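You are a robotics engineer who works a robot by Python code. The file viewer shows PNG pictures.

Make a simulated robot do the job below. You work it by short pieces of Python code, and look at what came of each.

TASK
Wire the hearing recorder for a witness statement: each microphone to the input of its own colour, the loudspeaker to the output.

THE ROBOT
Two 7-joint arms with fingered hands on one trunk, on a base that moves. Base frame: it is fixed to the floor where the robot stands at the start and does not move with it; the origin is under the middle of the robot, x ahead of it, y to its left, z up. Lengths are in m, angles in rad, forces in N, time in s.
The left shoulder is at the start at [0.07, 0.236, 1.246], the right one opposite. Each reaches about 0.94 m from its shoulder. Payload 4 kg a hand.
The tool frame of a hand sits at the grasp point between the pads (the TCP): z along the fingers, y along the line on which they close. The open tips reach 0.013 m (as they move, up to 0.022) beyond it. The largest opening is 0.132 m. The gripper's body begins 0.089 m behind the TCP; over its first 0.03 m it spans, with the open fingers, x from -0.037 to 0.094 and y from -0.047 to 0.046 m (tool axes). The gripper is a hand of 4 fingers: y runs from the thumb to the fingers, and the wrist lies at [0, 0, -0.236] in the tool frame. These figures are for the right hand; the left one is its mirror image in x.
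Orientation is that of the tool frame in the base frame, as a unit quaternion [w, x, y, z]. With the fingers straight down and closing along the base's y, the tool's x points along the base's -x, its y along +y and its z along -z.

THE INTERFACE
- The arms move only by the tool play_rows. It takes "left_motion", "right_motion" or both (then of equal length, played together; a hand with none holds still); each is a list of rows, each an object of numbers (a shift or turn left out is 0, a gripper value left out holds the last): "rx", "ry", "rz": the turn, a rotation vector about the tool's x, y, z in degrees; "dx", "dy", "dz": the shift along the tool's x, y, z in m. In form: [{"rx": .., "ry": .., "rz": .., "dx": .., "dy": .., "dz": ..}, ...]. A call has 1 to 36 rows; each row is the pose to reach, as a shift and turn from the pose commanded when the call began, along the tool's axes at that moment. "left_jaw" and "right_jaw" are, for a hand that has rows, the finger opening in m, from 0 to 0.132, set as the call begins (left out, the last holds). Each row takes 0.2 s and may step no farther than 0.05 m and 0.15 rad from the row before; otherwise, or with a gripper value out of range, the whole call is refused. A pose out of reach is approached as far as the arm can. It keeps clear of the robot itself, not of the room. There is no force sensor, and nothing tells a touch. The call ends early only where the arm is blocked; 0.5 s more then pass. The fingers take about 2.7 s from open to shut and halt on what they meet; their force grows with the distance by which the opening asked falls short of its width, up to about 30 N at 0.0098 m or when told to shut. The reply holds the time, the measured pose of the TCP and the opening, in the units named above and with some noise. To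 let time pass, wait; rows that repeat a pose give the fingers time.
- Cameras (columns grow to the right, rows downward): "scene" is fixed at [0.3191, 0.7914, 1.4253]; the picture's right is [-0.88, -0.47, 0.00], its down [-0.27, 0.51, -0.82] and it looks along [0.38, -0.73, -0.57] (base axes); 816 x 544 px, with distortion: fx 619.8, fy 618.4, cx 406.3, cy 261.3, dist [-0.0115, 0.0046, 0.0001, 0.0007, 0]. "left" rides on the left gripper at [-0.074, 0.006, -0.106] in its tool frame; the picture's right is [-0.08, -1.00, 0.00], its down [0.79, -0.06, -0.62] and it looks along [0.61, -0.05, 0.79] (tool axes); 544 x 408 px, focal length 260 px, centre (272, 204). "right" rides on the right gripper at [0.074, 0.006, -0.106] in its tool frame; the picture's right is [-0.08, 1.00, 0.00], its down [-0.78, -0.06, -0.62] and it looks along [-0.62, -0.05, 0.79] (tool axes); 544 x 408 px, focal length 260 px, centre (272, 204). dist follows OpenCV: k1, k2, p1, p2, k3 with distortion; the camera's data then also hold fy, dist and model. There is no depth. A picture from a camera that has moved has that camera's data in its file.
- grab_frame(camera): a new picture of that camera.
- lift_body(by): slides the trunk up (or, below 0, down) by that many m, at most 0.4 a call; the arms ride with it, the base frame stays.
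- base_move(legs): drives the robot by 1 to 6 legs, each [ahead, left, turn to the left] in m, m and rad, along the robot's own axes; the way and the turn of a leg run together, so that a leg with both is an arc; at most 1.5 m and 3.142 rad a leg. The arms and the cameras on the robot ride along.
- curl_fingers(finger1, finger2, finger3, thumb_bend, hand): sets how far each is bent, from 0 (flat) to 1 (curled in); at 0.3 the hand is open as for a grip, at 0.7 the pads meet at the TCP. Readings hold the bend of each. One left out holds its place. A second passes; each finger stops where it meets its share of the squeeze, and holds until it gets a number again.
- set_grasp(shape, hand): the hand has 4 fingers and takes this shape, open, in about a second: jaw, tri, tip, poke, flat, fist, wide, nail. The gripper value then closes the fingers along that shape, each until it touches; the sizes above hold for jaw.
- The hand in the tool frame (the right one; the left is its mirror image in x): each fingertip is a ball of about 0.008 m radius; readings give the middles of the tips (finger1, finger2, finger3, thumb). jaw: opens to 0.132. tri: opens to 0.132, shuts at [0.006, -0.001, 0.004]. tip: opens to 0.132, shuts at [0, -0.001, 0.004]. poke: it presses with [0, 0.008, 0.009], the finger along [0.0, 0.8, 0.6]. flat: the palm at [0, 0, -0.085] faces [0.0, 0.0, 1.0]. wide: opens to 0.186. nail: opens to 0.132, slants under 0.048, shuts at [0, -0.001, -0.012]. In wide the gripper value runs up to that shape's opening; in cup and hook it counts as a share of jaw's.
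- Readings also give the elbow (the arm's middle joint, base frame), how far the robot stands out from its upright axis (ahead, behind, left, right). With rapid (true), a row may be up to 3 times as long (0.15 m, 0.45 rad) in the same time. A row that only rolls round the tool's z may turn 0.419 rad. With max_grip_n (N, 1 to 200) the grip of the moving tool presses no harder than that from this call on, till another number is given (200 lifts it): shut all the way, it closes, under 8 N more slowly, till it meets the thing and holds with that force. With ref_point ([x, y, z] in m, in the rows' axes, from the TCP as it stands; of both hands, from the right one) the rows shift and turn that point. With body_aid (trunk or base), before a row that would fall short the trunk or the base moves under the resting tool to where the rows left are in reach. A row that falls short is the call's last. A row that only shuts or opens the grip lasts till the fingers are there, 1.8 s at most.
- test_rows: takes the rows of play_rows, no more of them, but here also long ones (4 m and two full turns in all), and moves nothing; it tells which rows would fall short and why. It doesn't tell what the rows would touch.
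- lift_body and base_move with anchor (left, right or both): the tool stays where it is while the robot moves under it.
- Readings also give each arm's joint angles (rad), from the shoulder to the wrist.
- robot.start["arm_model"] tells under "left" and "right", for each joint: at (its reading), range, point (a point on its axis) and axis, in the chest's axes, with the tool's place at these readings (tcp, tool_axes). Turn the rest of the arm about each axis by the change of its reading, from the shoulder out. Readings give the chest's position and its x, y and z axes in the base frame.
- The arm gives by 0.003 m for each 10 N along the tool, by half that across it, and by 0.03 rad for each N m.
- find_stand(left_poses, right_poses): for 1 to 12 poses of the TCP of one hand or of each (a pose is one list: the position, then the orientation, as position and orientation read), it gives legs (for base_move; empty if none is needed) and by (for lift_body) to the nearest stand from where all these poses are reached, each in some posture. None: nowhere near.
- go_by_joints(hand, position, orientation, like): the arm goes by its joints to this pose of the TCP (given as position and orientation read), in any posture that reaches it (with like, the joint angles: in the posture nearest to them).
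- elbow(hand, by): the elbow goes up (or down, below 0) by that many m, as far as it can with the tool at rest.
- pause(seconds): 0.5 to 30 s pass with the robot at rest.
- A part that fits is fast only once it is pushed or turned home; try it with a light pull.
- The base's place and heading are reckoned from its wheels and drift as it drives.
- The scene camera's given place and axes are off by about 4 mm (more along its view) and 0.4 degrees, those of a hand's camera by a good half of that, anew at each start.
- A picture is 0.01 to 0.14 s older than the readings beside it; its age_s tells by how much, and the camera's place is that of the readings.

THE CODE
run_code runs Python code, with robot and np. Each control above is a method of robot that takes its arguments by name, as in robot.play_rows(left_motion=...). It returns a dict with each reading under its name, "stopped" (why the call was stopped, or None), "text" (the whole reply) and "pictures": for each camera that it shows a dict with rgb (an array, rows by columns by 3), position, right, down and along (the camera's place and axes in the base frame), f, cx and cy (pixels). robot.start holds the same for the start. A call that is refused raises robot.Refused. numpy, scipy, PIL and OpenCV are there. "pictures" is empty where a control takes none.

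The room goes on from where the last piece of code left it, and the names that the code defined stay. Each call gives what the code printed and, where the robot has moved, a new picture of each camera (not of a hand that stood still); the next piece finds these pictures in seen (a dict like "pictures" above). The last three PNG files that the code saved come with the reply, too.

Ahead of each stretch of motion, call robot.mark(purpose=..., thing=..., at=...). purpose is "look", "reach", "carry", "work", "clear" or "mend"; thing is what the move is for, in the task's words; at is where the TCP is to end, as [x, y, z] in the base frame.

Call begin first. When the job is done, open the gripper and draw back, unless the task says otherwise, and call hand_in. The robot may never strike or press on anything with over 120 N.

Request:
begin()

```text
The code runs in /workdir/runs/start0.
time: 0.0
left_position: [0.4596, 0.3199, 1.1122]
left_orientation: [-0.001, 0.0, 1.0, 0.0]
left_width: 0.1316
left_shape: jaw
left_bend: [0.3, 0.3, 0.3, 0.3]
left_fingertips: [[-0.0236, 0.0738, 0.0039], [-0.0003, 0.0746, 0.004], [0.0236, 0.0742, 0.0052], [-0.0005, -0.0757, 0.0033]]
left_joint angles: [-0.3, 2.539, 0.342, 2.051, -0.932, 0.709, -2.087]
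left_elbow: [0.1853, 0.425, 1.5162]
right_position: [0.5377, -0.1341, 1.1333]
right_orientation: [-0.001, 0.0, 1.0, -0.001]
right_width: 0.1319
right_shape: jaw
right_bend: [0.3, 0.3, 0.3, 0.3]
right_fingertips: [[0.0232, 0.0736, 0.0039], [0.0, 0.0739, 0.0045], [-0.023, 0.0738, 0.0053], [0.0005, -0.0754, 0.0039]]
right_joint angles: [2.251, 0.412, -1.957, 1.625, -1.461, 0.609, 1.124]
right_elbow: [0.3344, -0.349, 1.4446]
trunk travel left (down, up): [-0.725, 0.215]
robot x, y, heading: [-0.0003, 0.0014, 0.001]
stands out: [0.591, 0.288, 0.505, 0.425]
chest position: [0.0037, 0.0012, 1.2446]
chest axes: [[1.0, 0.0, -0.0033], [0.0, 1.0, -0.0006], [0.0033, 0.0006, 1.0]]
at 0 s; pictures: scene, right, left
```

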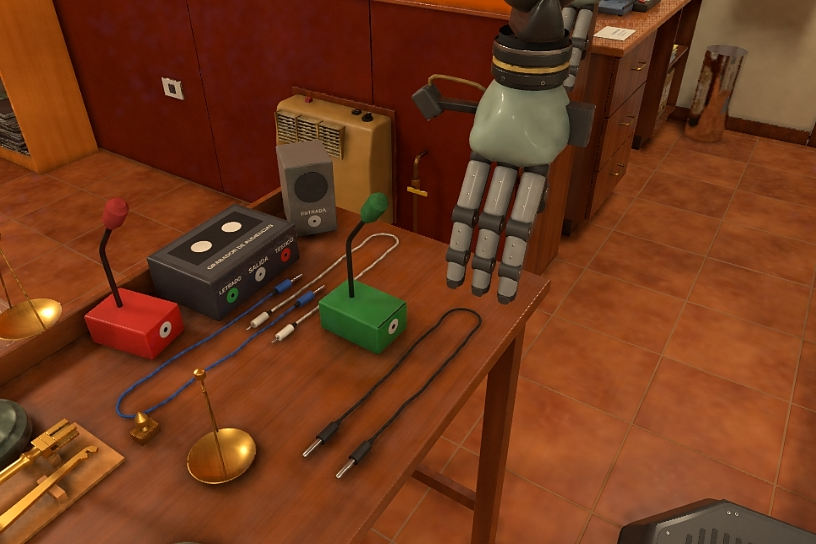

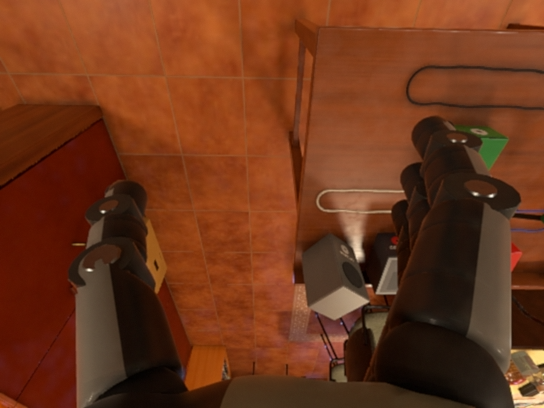

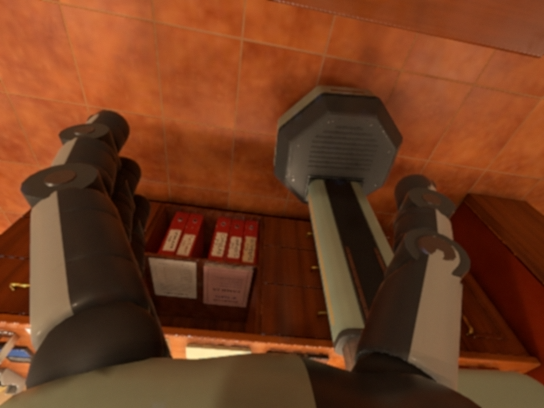

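```python
import json, cv2
from PIL import Image
st=robot.start
for k,v in st.items():
    if k not in('pictures','text'): print(k, v)
for c,p in st['pictures'].items():
    print(c,{k:v for k,v in p.items() if k!='rgb'})
def save(img,name,box=None,s=1):
    im=Image.fromarray(img)
    if box: im=im.crop(box)
    if s!=1: im=im.resize((int(im.width*s),int(im.height*s)),Image.LANCZOS)
    im.save(name)
sc=st['pictures']['scene']['rgb']
save(sc,'a.png',(60,130,500,500),3)
save(st['pictures']['right']['rgb'],'b.png',(272,0,544,408),3)
```

```text
stopped None
time 0.0
left_position [0.4596, 0.3199, 1.1122]
left_orientation [-0.001, 0.0, 1.0, 0.0]
left_width 0.1316
left_shape jaw
left_bend [0.3, 0.3, 0.3, 0.3]
left_fingertips [[-0.0236, 0.0738, 0.0039], [-0.0003, 0.0746, 0.004], [0.0236, 0.0742, 0.0052], [-0.0005, -0.0757, 0.0033]]
left_joint angles [-0.3, 2.539, 0.342, 2.051, -0.932, 0.709, -2.087]
left_elbow [0.1853, 0.425, 1.5162]
right_position [0.5377, -0.1341, 1.1333]
right_orientation [-0.001, 0.0, 1.0, -0.001]
right_width 0.1319
right_shape jaw
right_bend [0.3, 0.3, 0.3, 0.3]
right_fingertips [[0.0232, 0.0736, 0.0039], [0.0, 0.0739, 0.0045], [-0.023, 0.0738, 0.0053], [0.0005, -0.0754, 0.0039]]
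right_joint angles [2.251, 0.412, -1.957, 1.625, -1.461, 0.609, 1.124]
right_elbow [0.3344, -0.349, 1.4446]
trunk travel left (down, up) [-0.725, 0.215]
robot x, y, heading [-0.0003, 0.0014, 0.001]
stands out [0.591, 0.288, 0.505, 0.425]
chest position [0.0037, 0.0012, 1.2446]
chest axes [[1.0, 0.0, -0.0033], [0.0, 1.0, -0.0006], [0.0033, 0.0006, 1.0]]
arm_model {'left': {'at': [-0.30037, 2.5391, 0.34121, 2.05146, -0.9327, 0.70895, -2.08706], 'range': [[-1.15192, 2.96706], [-0.40143, 2.56563], [-2.56563, 2.56563], [0.03491, 2.51327], [-1.46608, 1.46608], [-2.00713, 2.00713], [-3.00197, 3.00197]], 'point': [[0.0659, 0.1615, 0.0006], [0.0659, 0.2347, 0.0006], [0.091, 0.2937, 0.0828], [0.1797, 0.4227, 0.2715], [0.4067, 0.2926, 0.1664], [0.4514, 0.3179, 0.1071], [0.4517, 0.318, 0.0521]], 'axis': [[0.0, -1.0, -0.0006], [0.9562, 0.0002, -0.2927], [-0.2412, -0.5661, -0.7882], [0.1637, 0.7768, -0.608], [-0.6562, -0.3745, -0.6551], [-0.4941, 0.8694, -0.002], [-0.0057, -0.0009, 1.0]], 'slides': [False, False, False, False, False, False, False], 'tcp': [0.4528, 0.3182, -0.1292], 'tool_axes': [[-1.0, -0.0005, -0.0057], [-0.0005, 1.0, 0.0009], [0.0057, 0.0009, -1.0]]}, 'right': {'at': [2.252, 0.41137, -1.95651, 1.62438, -1.46084, 0.60842, 1.12486], 'range': [[-1.15192, 2.96706], [-0.40143, 2.56563], [-2.56563, 2.56563], [0.03491, 2.51327], [-1.46608, 1.46608], [-2.00713, 2.00713], [-3.00197, 3.00197]], 'point': [[0.0659, -0.163, 0.0004], [0.0659, -0.2363, 0.0003], [0.1399, -0.278, 0.0607], [0.329, -0.3487, 0.1998], [0.4884, -0.1162, 0.1934], [0.5292, -0.1356, 0.1292], [0.5295, -0.1356, 0.0742]], 'axis': [[0.0, -1.0, -0.0006], [0.6323, 0.0005, -0.7747], [0.7101, -0.4003, 0.5793], [-0.4693, 0.3443, 0.8131], [0.7371, -0.3543, 0.5755], [0.4317, 0.902, 0.0023], [0.0053, 0.0001, -1.0]], 'slides':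 [False, False, False, False, False, False, False], 'tcp': [0.5304, -0.1355, -0.1072], 'tool_axes': [[-1.0, 0.0004, -0.0053], [0.0004, 1.0, 0.0001], [0.0053, 0.0001, -1.0]]}}
scene {'position': array([0.3191, 0.7914, 1.4253]), 'right': array([-0.8841, -0.4674,  0.    ]), 'down': array([-0.2672,  0.5054, -0.8205]), 'along': array([ 0.3835, -0.7254, -0.5717]), 'f': 619.8, 'cx': 406.3, 'cy': 261.3, 'fy': 618.4, 'dist': array([-0.0115,  0.0046,  0.0001,  0.0007,  0.    ]), 'model': 'radial', 'age_s': 0.069}
right {'position': array([ 0.464 , -0.1272,  1.2402]), 'right': array([ 0.0773,  0.997 , -0.0013]), 'down': array([ 0.7855, -0.0601,  0.616 ]), 'along': array([ 0.614 , -0.0487, -0.7878]), 'f': 259.7, 'cx': 272.0, 'cy': 204.0, 'age_s': 0.04}
left {'position': array([0.5344, 0.3255, 1.2182]), 'right': array([ 0.0784, -0.997 ,  0.0011]), 'down': array([-0.7837, -0.061 ,  0.6181]), 'along': array([-0.6162, -0.0493, -0.7861]), 'f': 259.7, 'cx': 272.0, 'cy': 204.0, 'age_s': 0.022}
at 0 s; pictures: a.png, b.png
```

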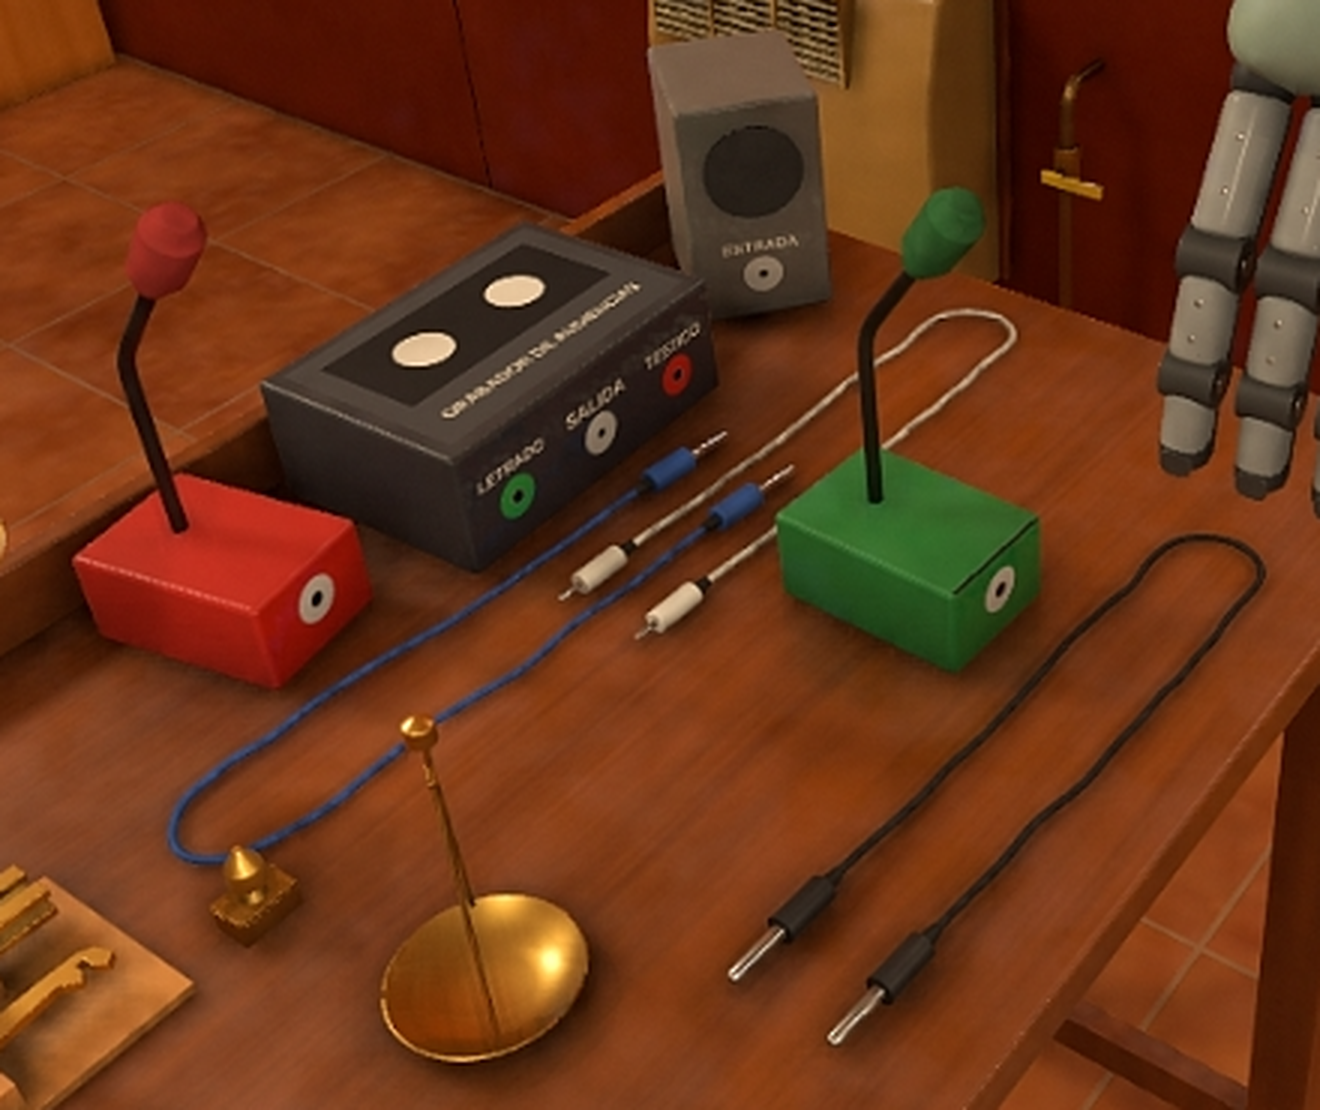

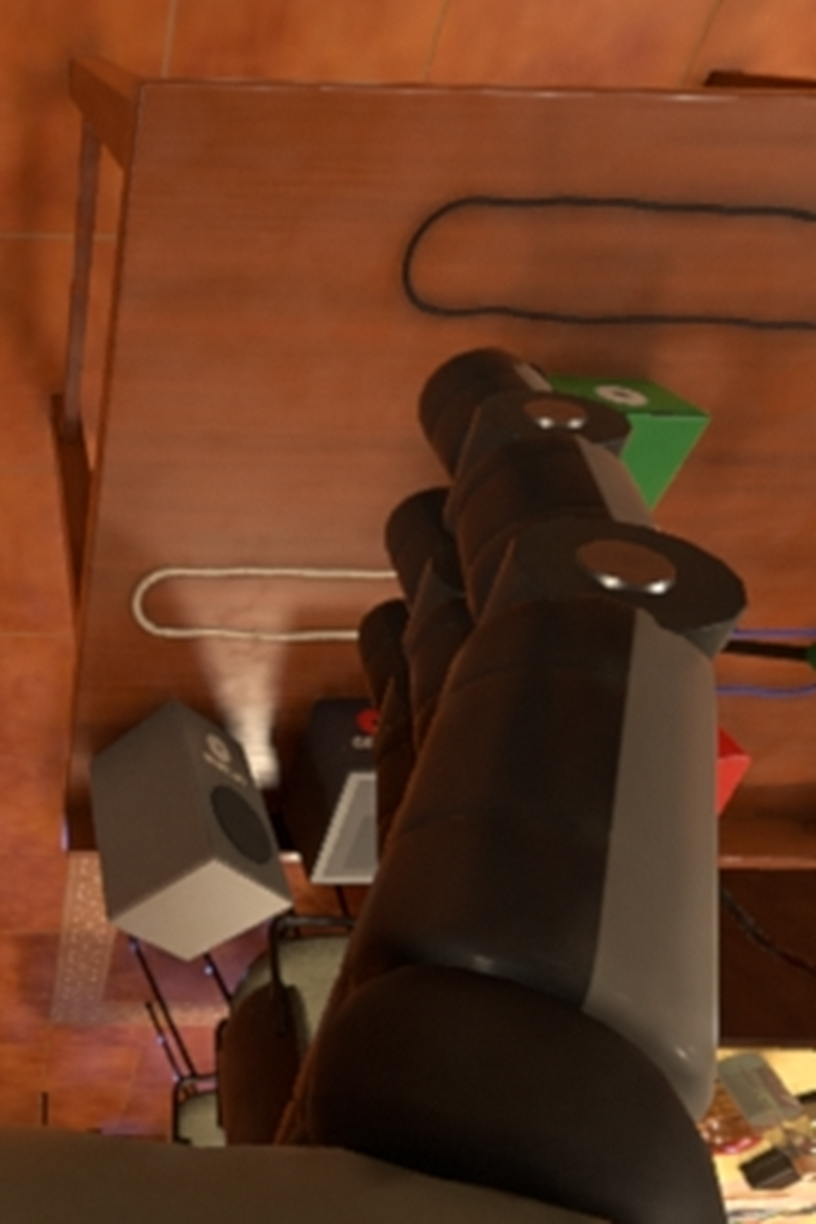

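```python
def avg(cam,n=8):
    ps=[robot.grab_frame(camera=cam)['pictures'][cam] for i in range(n)]
    p=dict(ps[-1]); p['rgb']=np.mean([q['rgb'].astype(float) for q in ps],0).round().astype(np.uint8)
    for k in('position','right','down','along'): p[k]=np.mean([q[k] for q in ps],0)
    return p
def camR(p):
    R=np.array([p['right'],p['down'],p['along']]).T
    U,_,Vt=np.linalg.svd(R); return U@Vt
def K(p): return np.array([[p['f'],0,p['cx']],[0,p.get('fy',p['f']),p['cy']],[0,0,1]])
def ray(p,uv):
    x=cv2.undistortPoints(np.array([[uv]],float),K(p),np.array(p.get('dist',np.zeros(5))))[0,0]
    d=camR(p)@np.array([x[0],x[1],1]); return np.array(p['position']),d/np.linalg.norm(d)
def onz(p,uv,z):
    o,d=ray(p,uv); return o+d*(z-o[2])/d[2]
def proj(p,X):
    X=np.atleast_2d(np.array(X,float)); Xc=(X-p['position'])@camR(p)
    return cv2.projectPoints(Xc,np.zeros(3),np.zeros(3),K(p),np.array(p.get('dist',np.zeros(5))))[0][:,0].squeeze()
def tri(obs):
    A=np.zeros((3,3));b=np.zeros(3);rs=[]
    for p,uv in obs:
        o,d=ray(p,uv);M=np.eye(3)-np.outer(d,d);A+=M;b+=M@o;rs.append((o,M))
    X=np.linalg.solve(A,b); return X,[np.linalg.norm(M@(X-o)) for o,M in rs]
from PIL import ImageDraw
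def zoom(p,box,s,name,pts=None,grid=10,gam=1.0):
    img=p['rgb'] if isinstance(p,dict) else p
    if gam!=1: img=(255*(img/255.)**gam).astype(np.uint8)
    im=Image.fromarray(img).crop(box); im=im.resize((im.width*s,im.height*s),Image.BICUBIC)
    d=ImageDraw.Draw(im)
    if grid:
        for u in range((box[0]//grid+1)*grid,box[2],grid):
            x=(u-box[0]+.5)*s; d.line([x,0,x,8],fill=(255,255,0)); d.text((x+2,8),str(u),fill=(255,255,0))
        for v in range((box[1]//grid+1)*grid,box[3],grid):
            y=(v-box[1]+.5)*s; d.line([0,y,8,y],fill=(255,255,0)); d.text((10,y-5),str(v),fill=(255,255,0))
    if pts is not None:
        for (u,v) in np.atleast_2d(pts):
            x=(u-box[0]+.5)*s;y=(v-box[1]+.5)*s; d.line([x-4,y,x+4,y],fill=(0,255,255)); d.line([x,y-4,x,y+4],fill=(0,255,255))
    im.save(name)
S0=avg('scene',12); R0=avg('right',12); L0=avg('left',6)
print(robot.grab_frame(camera='scene')['time'])
zoom(S0,(200,190,340,360),8,'a.png',gam=0.8)
zoom(S0,(280,400,400,490),10,'b.png',gam=0.8)
zoom(R0,(280,0,544,340),4,'c.png',gam=0.8,grid=20)
```

```text
Traceback (most recent call last):
  File "code2", line 40, in <module>
    print(robot.grab_frame(camera='scene')['time'])
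          ~~~~~~~~~~~~~~~~~~~~~~~~~~~~~~~~^^^^^^^^
KeyError: 'time'
at 0 s; pictures: none, as the robot has not moved
```

```python
print(robot.grab_frame(camera='scene').keys())
zoom(S0,(200,190,340,360),8,'a.png',gam=0.8)
zoom(S0,(280,400,400,490),10,'b.png',gam=0.8)
zoom(R0,(280,0,544,340),4,'c.png',gam=0.8,grid=20)
```

```text
dict_keys(['stopped', 'text', 'taken', 'pictures'])
at 0 s; pictures: a.png, b.png, c.png
```

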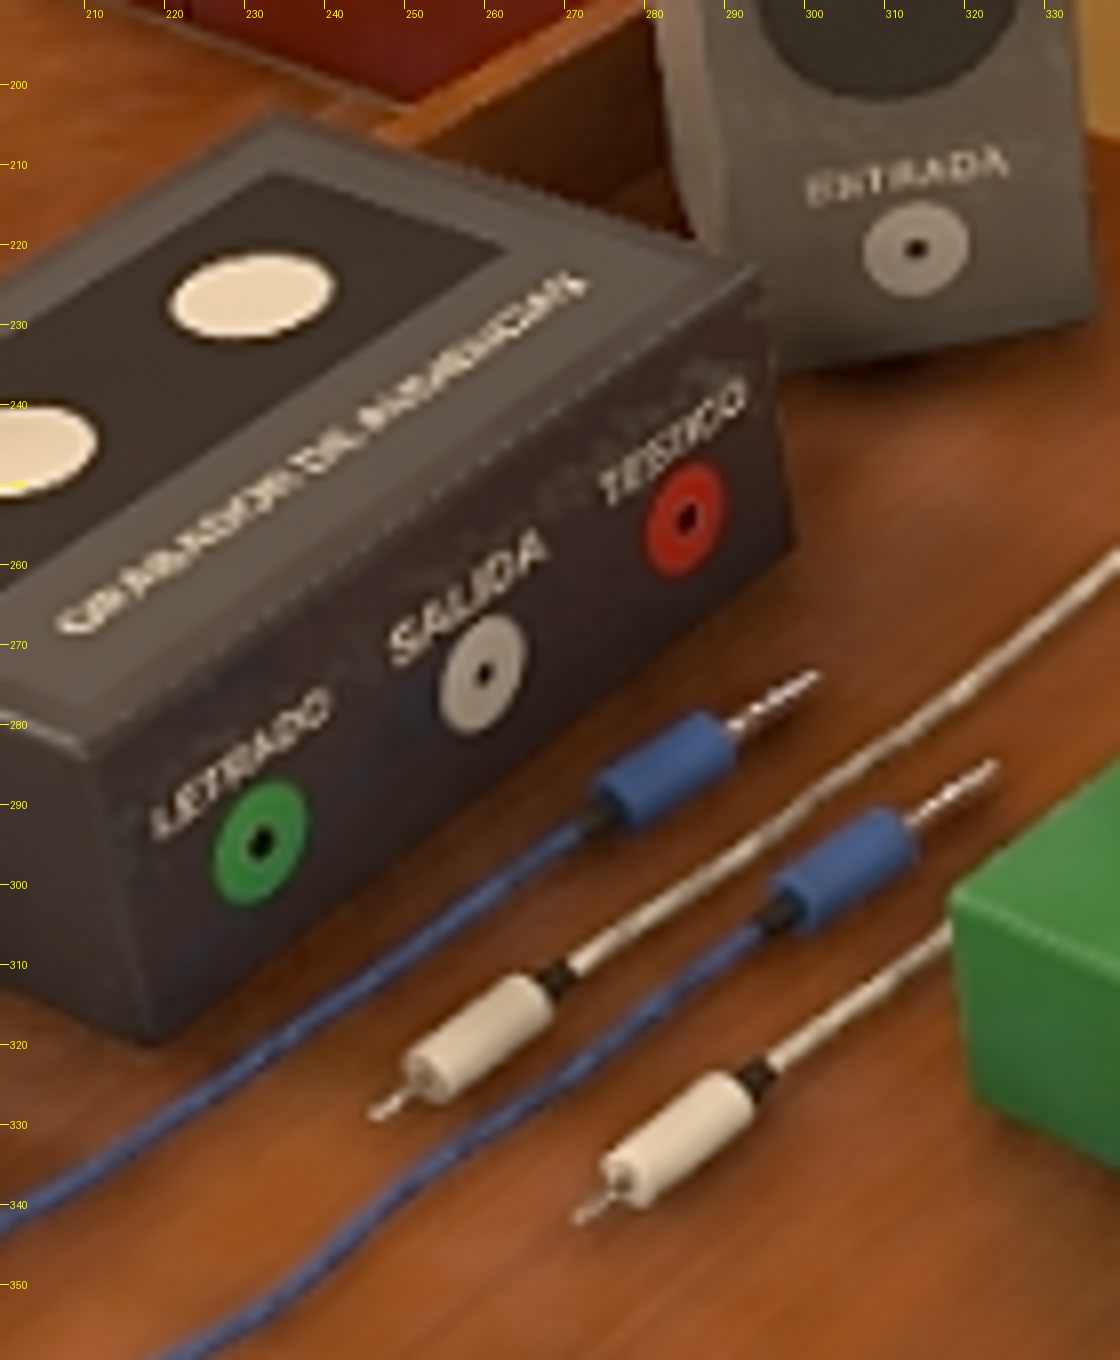

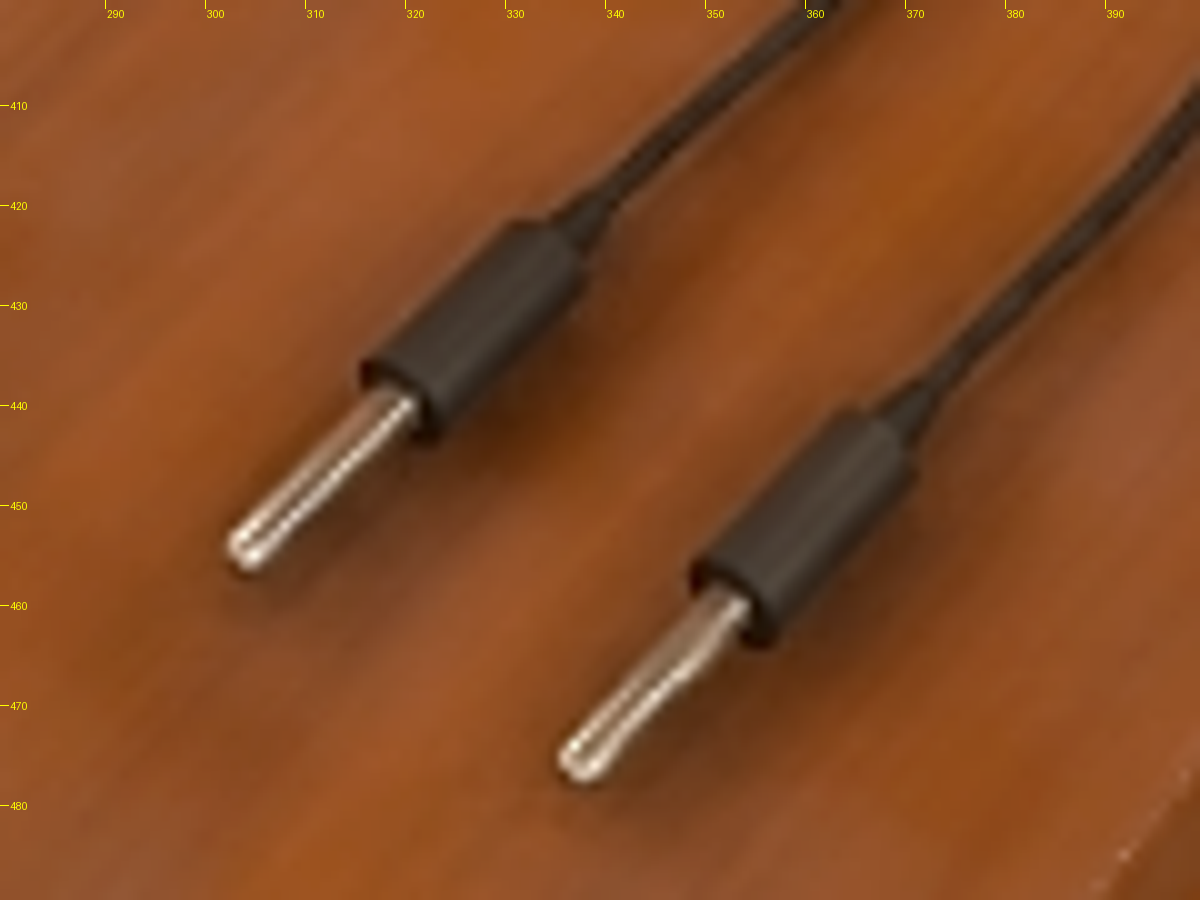

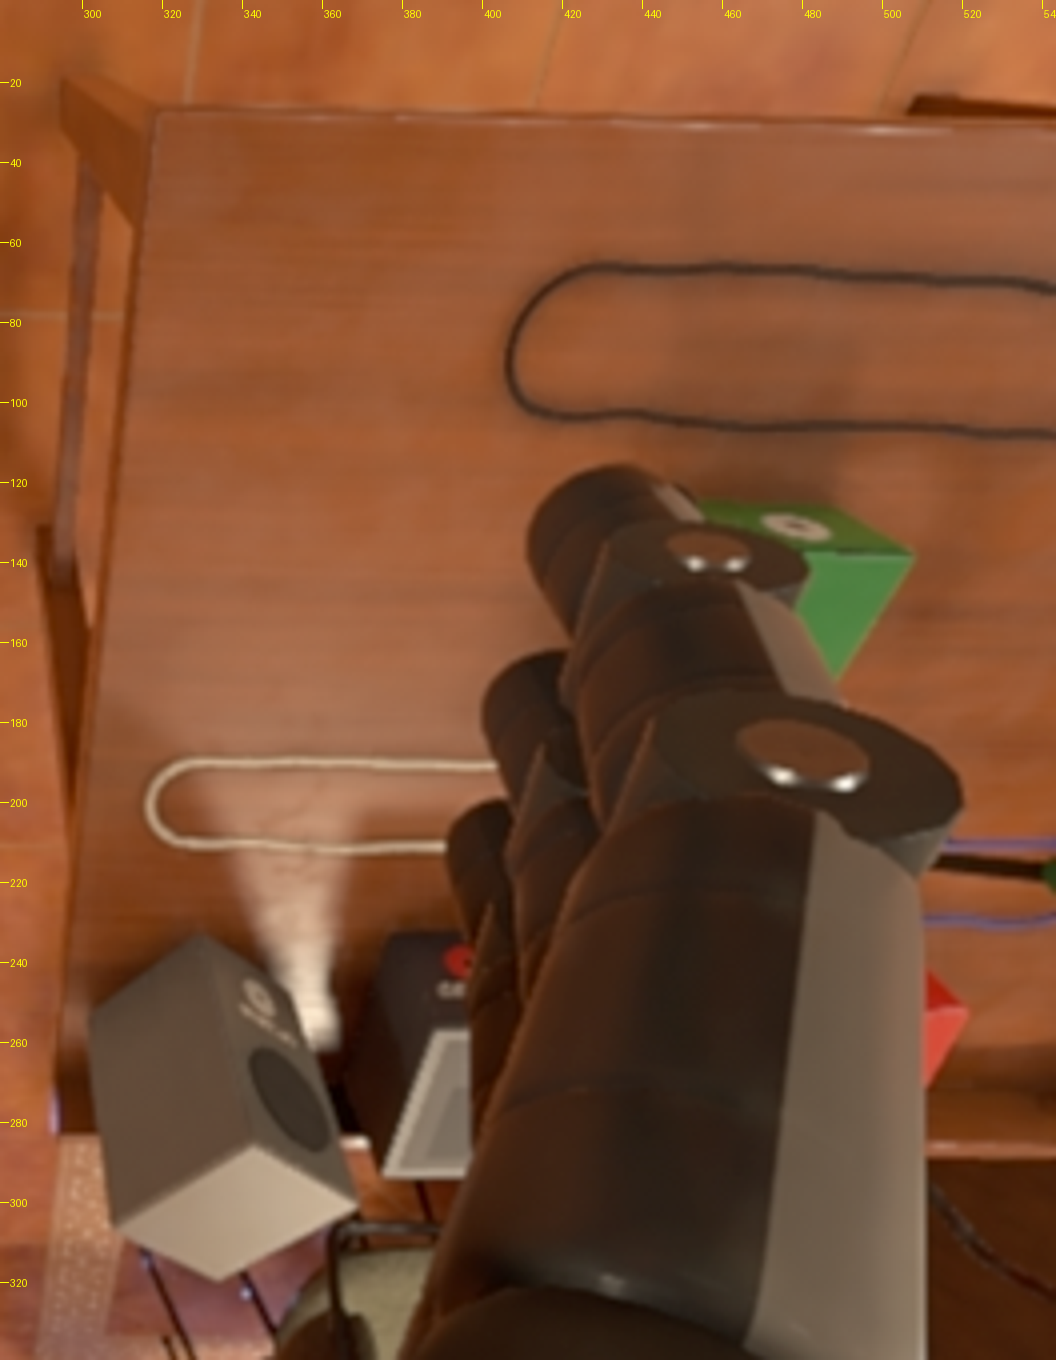

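```python
zoom(S0,(80,270,200,370),10,'a.png',gam=0.8)
zoom(S0,(310,260,430,360),10,'b.png',gam=0.8)
zoom(S0,(440,250,570,350),9,'c.png',gam=0.8)
print(tri([(S0,(549.5,281)),(R0,(318.5,27))]))
print(tri([(S0,(407,302)),(R0,(508,138.3))]))
print(tri([(S0,(313.8,220.3)),(R0,(344,248.5))]))
print(tri([(S0,(285,254.2)),(R0,(395,239.7))]))
print(tri([(S0,(393,326)),(R0,(478.5,131))]))
print(tri([(S0,(336,229)),(R0,(329.5,232.5))]))
```

```text
(array([ 0.49785659, -0.06479722,  0.79900171]), [np.float64(6.15578322031791e-05), np.float64(6.155783220307859e-05)])
(array([0.63838947, 0.19472202, 0.88879284]), [np.float64(0.005529621225553368), np.float64(0.005529621225553126)])
(array([0.92763964, 0.00323624, 0.83204869]), [np.float64(0.0021226669922092332), np.float64(0.002122666992209167)])
(array([0.90913655, 0.11568304, 0.82988321]), [np.float64(0.0019166934471203155), np.float64(0.00191669344712043)])
(array([0.65639158, 0.19480608, 0.83313932]), [np.float64(1.8806039054143636e-05), np.float64(1.880603905408548e-05)])
(array([ 0.9006023 , -0.02686555,  0.80456895]), [np.float64(0.002030936637435517), np.float64(0.0020309366374353373)])
at 0 s; pictures: a.png, b.png, c.png
```

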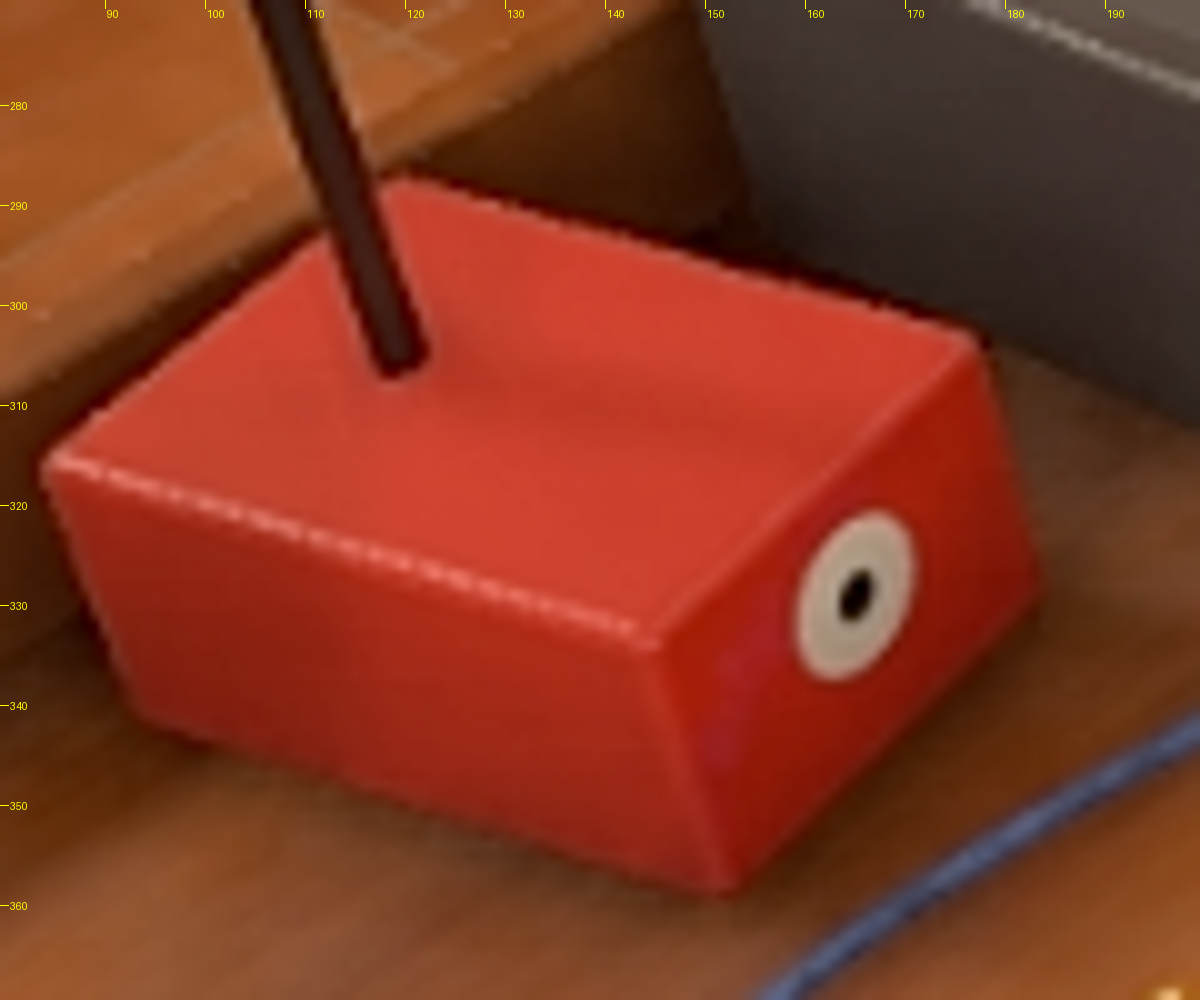

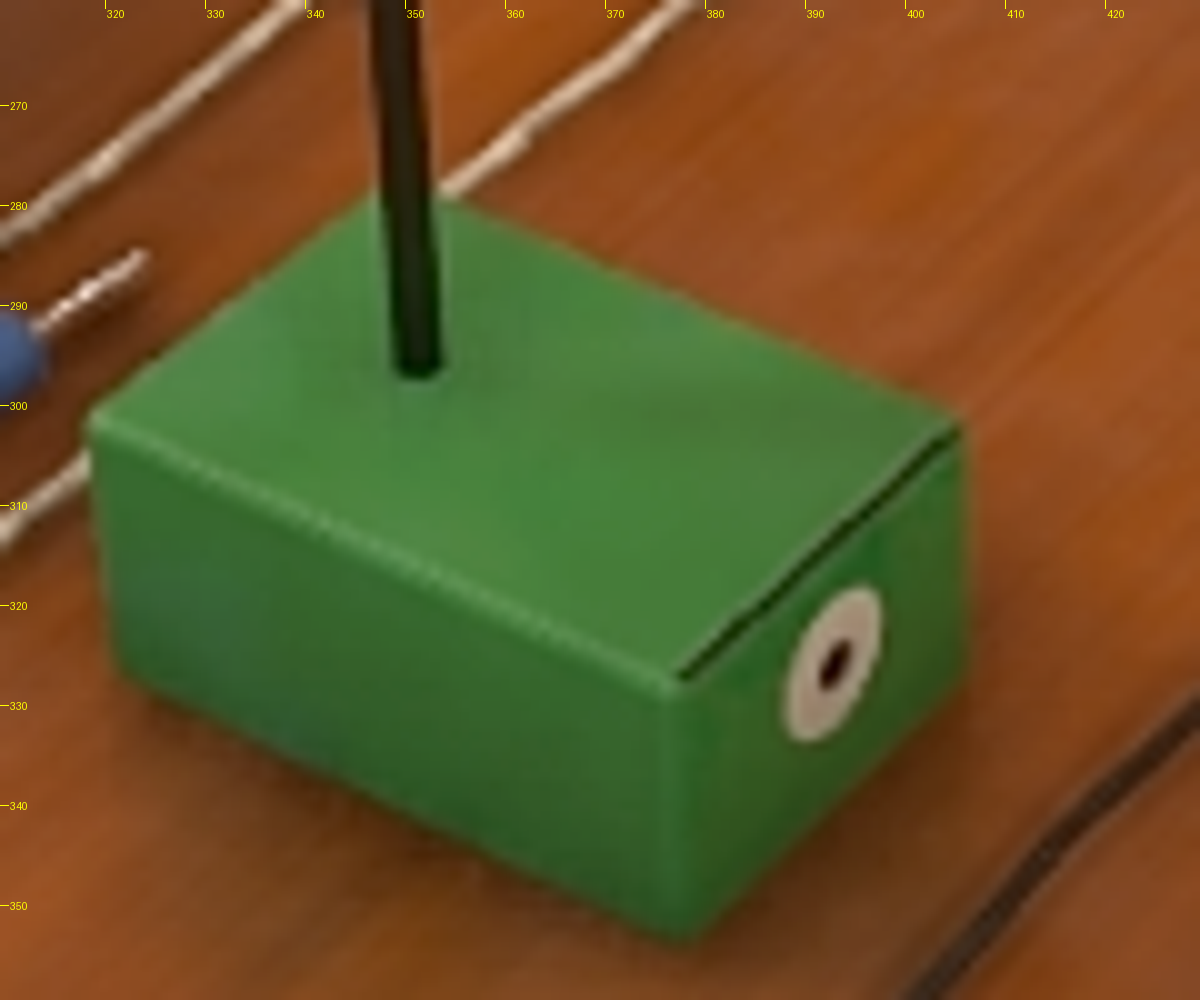

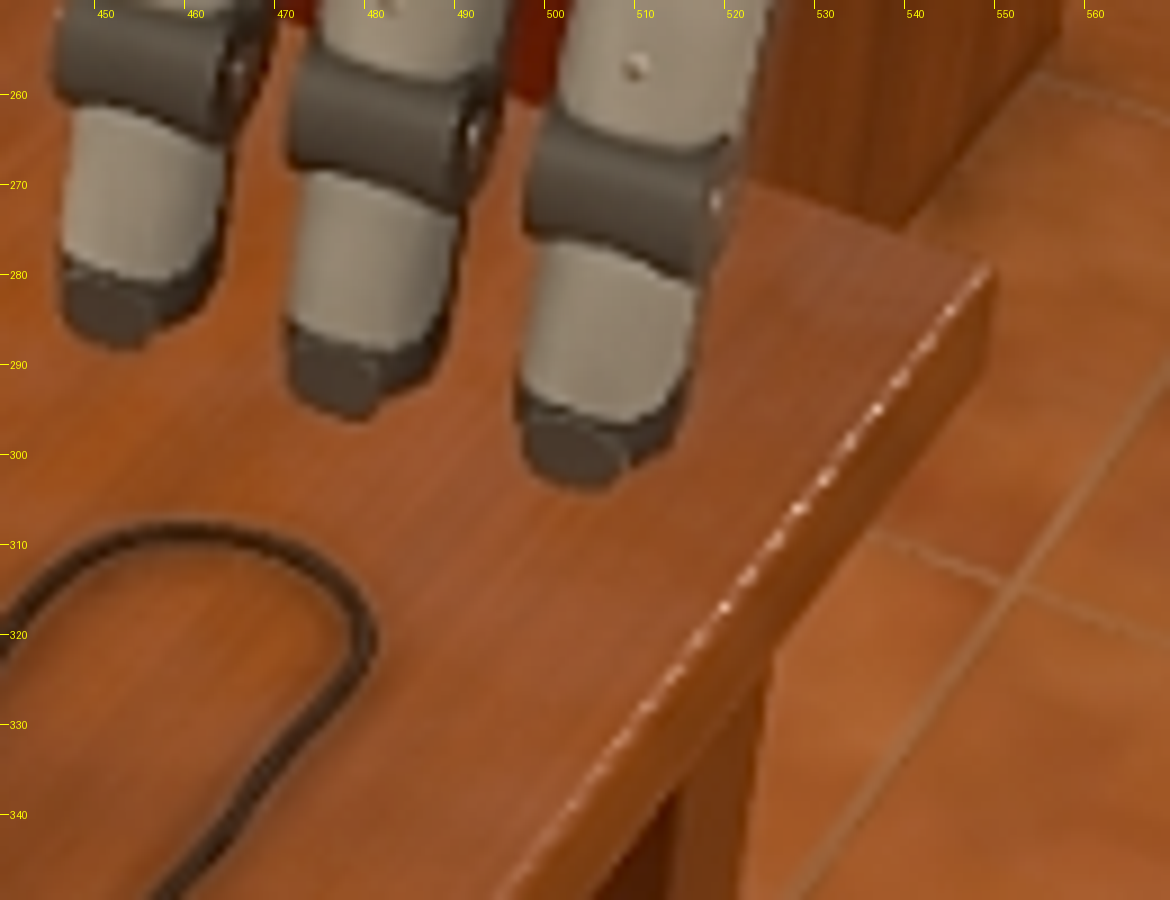

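```python
np.set_printoptions(precision=4,suppress=True,linewidth=150)
ZT=0.80
def P(n,uv,z=ZT): 
    X=onz(S0,uv,z); print(n,X); return X
print('recorder'); P('bl',(218.5,319.5));P('br',(298.5,257.5))
print('red mic');P('a',(93,341));P('b',(152,359));P('c',(184,328))
print('green mic');P('a',(321.5,326.5));P('b',(378,354));P('c',(406.5,327))
print('spk');P('b',(336.5,229)); P('a',(296,236))
for n,uv in dict(rg=(232.2,294.8),rs=(260,273.6),rr=(285.3,254.2),spk=(313.9,220.4),mr=(165,329),mg=(393,326)).items(): P(n,uv,0.831)
zp=ZT+0.0065
for n,a in dict(b1=[(301.5,273.5),(290,281.5),(275,290.5)],b2=[(324,284.8),(312.5,293),(297.5,302.5)],w1=[(245.8,329),(252.3,324),(267,313.5)],w2=[(271,342),(277.3,337.5),(292,325.5)],k1=[(303.5,455),(319.5,439.5),(335,424)],k2=[(337,476),(353,460),(368.5,443)]).items():
    Xs=[onz(S0,u,zp) for u in a]; print(n,Xs,np.linalg.norm(Xs[0]-Xs[1]),np.linalg.norm(Xs[1]-Xs[2]))
def length(pts):
    X=np.array([onz(S0,u,ZT+.002) for u in pts]); return np.linalg.norm(np.diff(X,axis=0),axis=1).sum(),X
print(length([(272,292),(225,326),(172,358),(124,393),(117,408),(123,416),(136,416),(170,397),(208,367),(240,347),(270,325),(295,305)]))
print(length([(271,310),(320,275),(351,251),(368,238),(385,234),(396,238),(396,246),(378,260),(354,279),(297,322)]))
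print(length([(340,420),(385,376),(413,347),(438,322),(450,310),(466,308),(478,316),(478,325),(457,350),(420,392),(373,439)]))
for n,uv in dict(seal=(145,436),bowl=(222,470),tray=(125,459)).items(): P(n,uv)
# hole dark area
for n,uv in dict(rg=(232.2,294.8),rs=(260,273.6),rr=(285.3,254.2),spk=(313.9,220.4),mr=(165,329),mg=(393,326)).items():
    u,v=int(round(uv[0])),int(round(uv[1])); ch=1 if n=='rg' else 0
    print(n); print(S0['rgb'][v-5:v+6,u-4:u+5,ch])
```

```text
recorder
bl [0.9229 0.2751 0.8   ]
br [0.9139 0.0773 0.8   ]
red mic
a [1.0549 0.4013 0.8   ]
b [0.9474 0.3877 0.8   ]
c [0.9558 0.3153 0.8   ]
green mic
a [0.7716 0.2138 0.8   ]
b [0.6646 0.2259 0.8   ]
c [0.6558 0.1538 0.8   ]
spk
b [ 0.9068 -0.0353  0.8   ]
a [0.9604 0.0212 0.8   ]
rg [0.9149 0.245  0.831 ]
rs [0.9125 0.1801 0.831 ]
rr [0.9103 0.1151 0.831 ]
spk [ 0.9314 -0.0001  0.831 ]
mr [0.9471 0.3536 0.831 ]
mg [0.6576 0.1927 0.831 ]
b1 [array([0.8747, 0.1216, 0.8065]), array([0.8782, 0.1493, 0.8065]), array([0.8851, 0.1808, 0.8065])] 0.02786420717853225 0.03226583393349286
b2 [array([0.8228, 0.1303, 0.8065]), array([0.8269, 0.1576, 0.8065]), array([0.8338, 0.1892, 0.8065])] 0.027543987484693836 0.03238153839464554
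w1 [array([0.8648, 0.2781, 0.8065]), array([0.8636, 0.2644, 0.8065]), array([0.8595, 0.2339, 0.8065])] 0.01378169703310877 0.030783215959052763
w2 [array([0.813 , 0.2835, 0.8065]), array([0.8109, 0.2712, 0.8065]), array([0.8079, 0.2388, 0.8065])] 0.012468567924313584 0.03249261796872938
k1 [array([0.6524, 0.4263, 0.8065]), array([0.6486, 0.398 , 0.8065]), array([0.6451, 0.3685, 0.8065])] 0.02860300514761669 0.029714049626440576
k2 [array([0.6005, 0.4323, 0.8065]), array([0.5958, 0.4045, 0.8065]), array([0.5923, 0.3742, 0.8065])] 0.028237230657500164 0.030516960852494005
(np.float64(0.6263223393912123), array([[0.891 , 0.1819, 0.802 ],
       [0.9015, 0.2839, 0.802 ],
       [0.9214, 0.3739, 0.802 ],
       [0.9287, 0.4545, 0.802 ],
       [0.9157, 0.4776, 0.802 ],
       [0.8979, 0.4835, 0.802 ],
       [0.8829, 0.4756, 0.802 ],
       [0.8683, 0.4305, 0.802 ],
       [0.8628, 0.3634, 0.802 ],
       [0.8501, 0.3099, 0.802 ],
       [0.842 , 0.2497, 0.802 ],
       [0.8373, 0.1919, 0.802 ]]))
(np.float64(0.6017376975337789), array([[ 0.8633,  0.22  ,  0.802 ],
       [ 0.8482,  0.1056,  0.802 ],
       [ 0.8406,  0.0183,  0.802 ],
       [ 0.8357, -0.0333,  0.802 ],
       [ 0.8146, -0.0602,  0.802 ],
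       [ 0.7897, -0.0577,  0.802 ],
       [ 0.7767, -0.0339,  0.802 ],
       [ 0.7832,  0.0203,  0.802 ],
       [ 0.7908,  0.0882,  0.802 ],
       [ 0.8096,  0.2245,  0.802 ]]))
(np.float64(0.6100035309771032), array([[0.6454, 0.3569, 0.802 ],
       [0.6328, 0.2614, 0.802 ],
       [0.6255, 0.1909, 0.802 ],
       [0.6173, 0.1228, 0.802 ],
       [0.6131, 0.0876, 0.802 ],
       [0.5927, 0.0711, 0.802 ],
       [0.5683, 0.0806, 0.802 ],
       [0.5601, 0.1005, 0.802 ],
       [0.5658, 0.1666, 0.802 ],
       [0.5763, 0.2654, 0.802 ],
       [0.5925, 0.3632, 0.802 ]]))
seal [0.8493 0.4925 0.8   ]
bowl [0.729  0.4858 0.8   ]
tray [0.8438 0.5291 0.8   ]
rg
[[ 32  54  93 100 100  99  98  96  93]
 [ 41  81  99 100  97  96  96  94  94]
 [ 66  99 100  99  97  93  95  93  93]
 [ 92 100  98  98  55  51  82  92  90]
 [ 98  98 102  77  12  12  62  94  89]
 [ 97  96  93  34   7  13  61  89  87]
 [ 99  96  96  34   9  30  88  89  88]
 [ 97  95 102  73  52  85  90  89  77]
 [ 96  94  92  94  95  91  90  86  52]
 [ 94  96  93  92  89  90  89  66  33]
 [ 94  94  93  91  88  87  71  34  24]]
rs
[[ 26  46 127 142 136 135 133 134 117]
 [ 37 108 145 135 134 132 131 131 129]
 [ 75 140 138 134 135 132 130 129 132]
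 [114 144 138 138 118 111 130 126 132]
 [143 139 138 120  30  65 129 126 131]
 [141 135 137  84  11  69 129 127 122]
 [138 132 133  91  57 118 126 128 101]
 [137 130 130 123 121 129 125 124  46]
 [136 129 126 126 125 126 127  88  28]
 [130 129 125 124 124 126 108  44  24]
 [115 129 124 124 126 114  55  23  25]]
rr
[[ 91  41  58  95 120 128 128 116  83]
 [ 45  51  90 123 133 135 133 125 100]
 [ 52  70 118 130 131 130 129 126 108]
 [ 55 106 126 128 126 124 121 122 109]
 [ 69 119 127 122  91  54 116 116 107]
 [ 89 122 124  98  47  34 108 111 101]
 [105 124 122  85  37  48 112 108  91]
 [107 124 122  98  68  95 113 107  79]
 [105 124 124 120 117 116 114 100  63]
 [ 99 122 127 126 123 120 111  85  46]
 [ 83 116 124 126 121 112  88  52  37]]
spk
[[ 68  72  78  91 109 116 100  85  75]
 [ 78 108 133 139 138 138 139 140 117]
 [118 135 134 132 132 133 134 137 139]
 [134 132 131 134 134 134 134 135 138]
 [128 129 132 136 129 131 136 134 133]
 [123 125 126  80  34  57 122 130 129]
 [119 121 120  55  19  46 120 128 128]
 [116 118 119 100  86 107 128 125 126]
 [115 114 117 120 122 124 124 123 126]
 [118 114 115 118 120 121 122 124 126]
 [111 118 118 118 120 122 123 112  78]]
mr
[[122 153 186 167 159 157 155 156 164]
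 [138 183 170 160 158 158 155 151 156]
 [168 175 163 163 156 144 154 151 153]
 [180 166 164 152  72  42 124 151 150]
 [179 164 164  90  11   8  91 151 153]
 [170 160 154  34   8  12  99 150 154]
 [166 160 144  16   7  32 129 149 157]
 [161 156 143  41  29  94 146 146 155]
 [157 151 151 124 119 143 147 152 154]
 [158 150 150 150 150 149 149 161 122]
 [161 150 148 145 144 147 157 140  99]]
mg
[[ 29  25  50 128 146 144 145 144 139]
 [ 33  36 120 145 147 144 143 141 135]
 [ 34  89 143 147 150 137 141 141 135]
 [ 46 120 146 147  92  54 118 140 126]
 [ 80 136 149 119  28  38 116 139 103]
 [102 142 147  64  15  59 128 134  60]
 [122 144 141  28  27  92 137 119  40]
 [137 142 134  50  75 132 133  64  35]
 [140 138 140 121 132 135 116  49  36]
 [140 137 135 133 132 120  63  36  34]
 [135 134 131 131 126  87  41  34  32]]
at 0 s; pictures: none, as the robot has not moved
```

```python
def nrm(a): return np.array([np.cos(a),np.sin(a),0])
def ang(p,q): # outward normal angle of face from p to q
    d=np.array(q)-np.array(p); return np.degrees(np.arctan2(d[1],d[0]))
# insertion direction yaw (into the box)
yaw=dict(rg=ang((0.9139,0.0773),(0.9229,0.2751))-90, mr=ang((0.9474,0.3877),(1.0549,0.4013)), mg=ang((0.6646,0.2259),(0.7716,0.2138)), spk=ang((0.9068,-0.0353),(0.9604,0.0212))-90)
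yaw['rs']=yaw['rr']=yaw['rg']; print(yaw, ang((0.9558,0.3153),(0.9474,0.3877))-90, ang((0.6558,0.1538),(0.6646,0.2259))-90)
SOCKPX=dict(rg=(232.2,294.8),rs=(260,273.6),rr=(285.3,254.2),spk=(313.9,220.4),mr=(165,329),mg=(393,326))
def lin(x): return (x/255.)**2.2
for n,uv in SOCKPX.items():
    u,v=int(round(uv[0])),int(round(uv[1])); ch=1 if n=='rg' else 0
    X=onz(S0,uv,0.831); a=np.radians(yaw[n]); t=np.array([-np.sin(a),np.cos(a),0])
    J=np.array([(proj(S0,X+t*.001)-proj(S0,X)),(proj(S0,X+[0,0,.001])-proj(S0,X))]).T
    Ji=np.linalg.inv(J)
    vv,uu=np.mgrid[v-12:v+13,u-12:u+13]; mm=np.stack([uu-uv[0],vv-uv[1]],-1)@Ji.T; r=np.linalg.norm(mm,axis=-1)
    I=S0['rgb'][v-12:v+13,u-12:u+13,ch].astype(float)
    out=[]
    for f in (lambda x:x, lin):
        bg=np.median(f(I[(r>6.5)&(r<9)])); dk=f(8.)
        A=((bg-f(I[r<6.5]))/(bg-dk)).sum()/abs(np.linalg.det(J)); out.append(2*np.sqrt(A/np.pi))
    bg=np.median(I[(r>6.5)&(r<9)]); ob=np.median(I[(r>15)&(r<17)])
    A=np.clip((I[(r<15)&(r>6)]-ob)/(bg-ob),0,1).sum()/abs(np.linalg.det(J))+np.pi*36
    print(n,np.round(out,2),'disc',2*np.sqrt(A/np.pi))
zoom(S0,(265,265,335,315),16,'a.png',gam=0.8)
zoom(S0,(240,300,310,350),16,'b.png',gam=0.8)
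zoom(S0,(0,120,480,544),3,'c.png',grid=20,gam=0.8)
```

```text
{'rg': np.float64(-2.6051900876290404), 'mr': np.float64(7.210277862623067), 'mg': np.float64(-6.451833468094557), 'spk': np.float64(-43.49119572235569), 'rs': np.float64(-2.6051900876290404), 'rr': np.float64(-2.6051900876290404)} 6.617987287987006 -6.958686855126501
rg [6.7  7.35] disc 24.6774164310892
rs [5.01 5.89] disc 24.305267939918593
rr [5.95 7.19] disc 24.34816240689201
spk [4.89 5.69] disc 24.060840341577464
mr [7.38 8.08] disc 24.29081267977597
mg [7.33 8.47] disc 24.20021010678104
at 0 s; pictures: a.png, b.png, c.png
```

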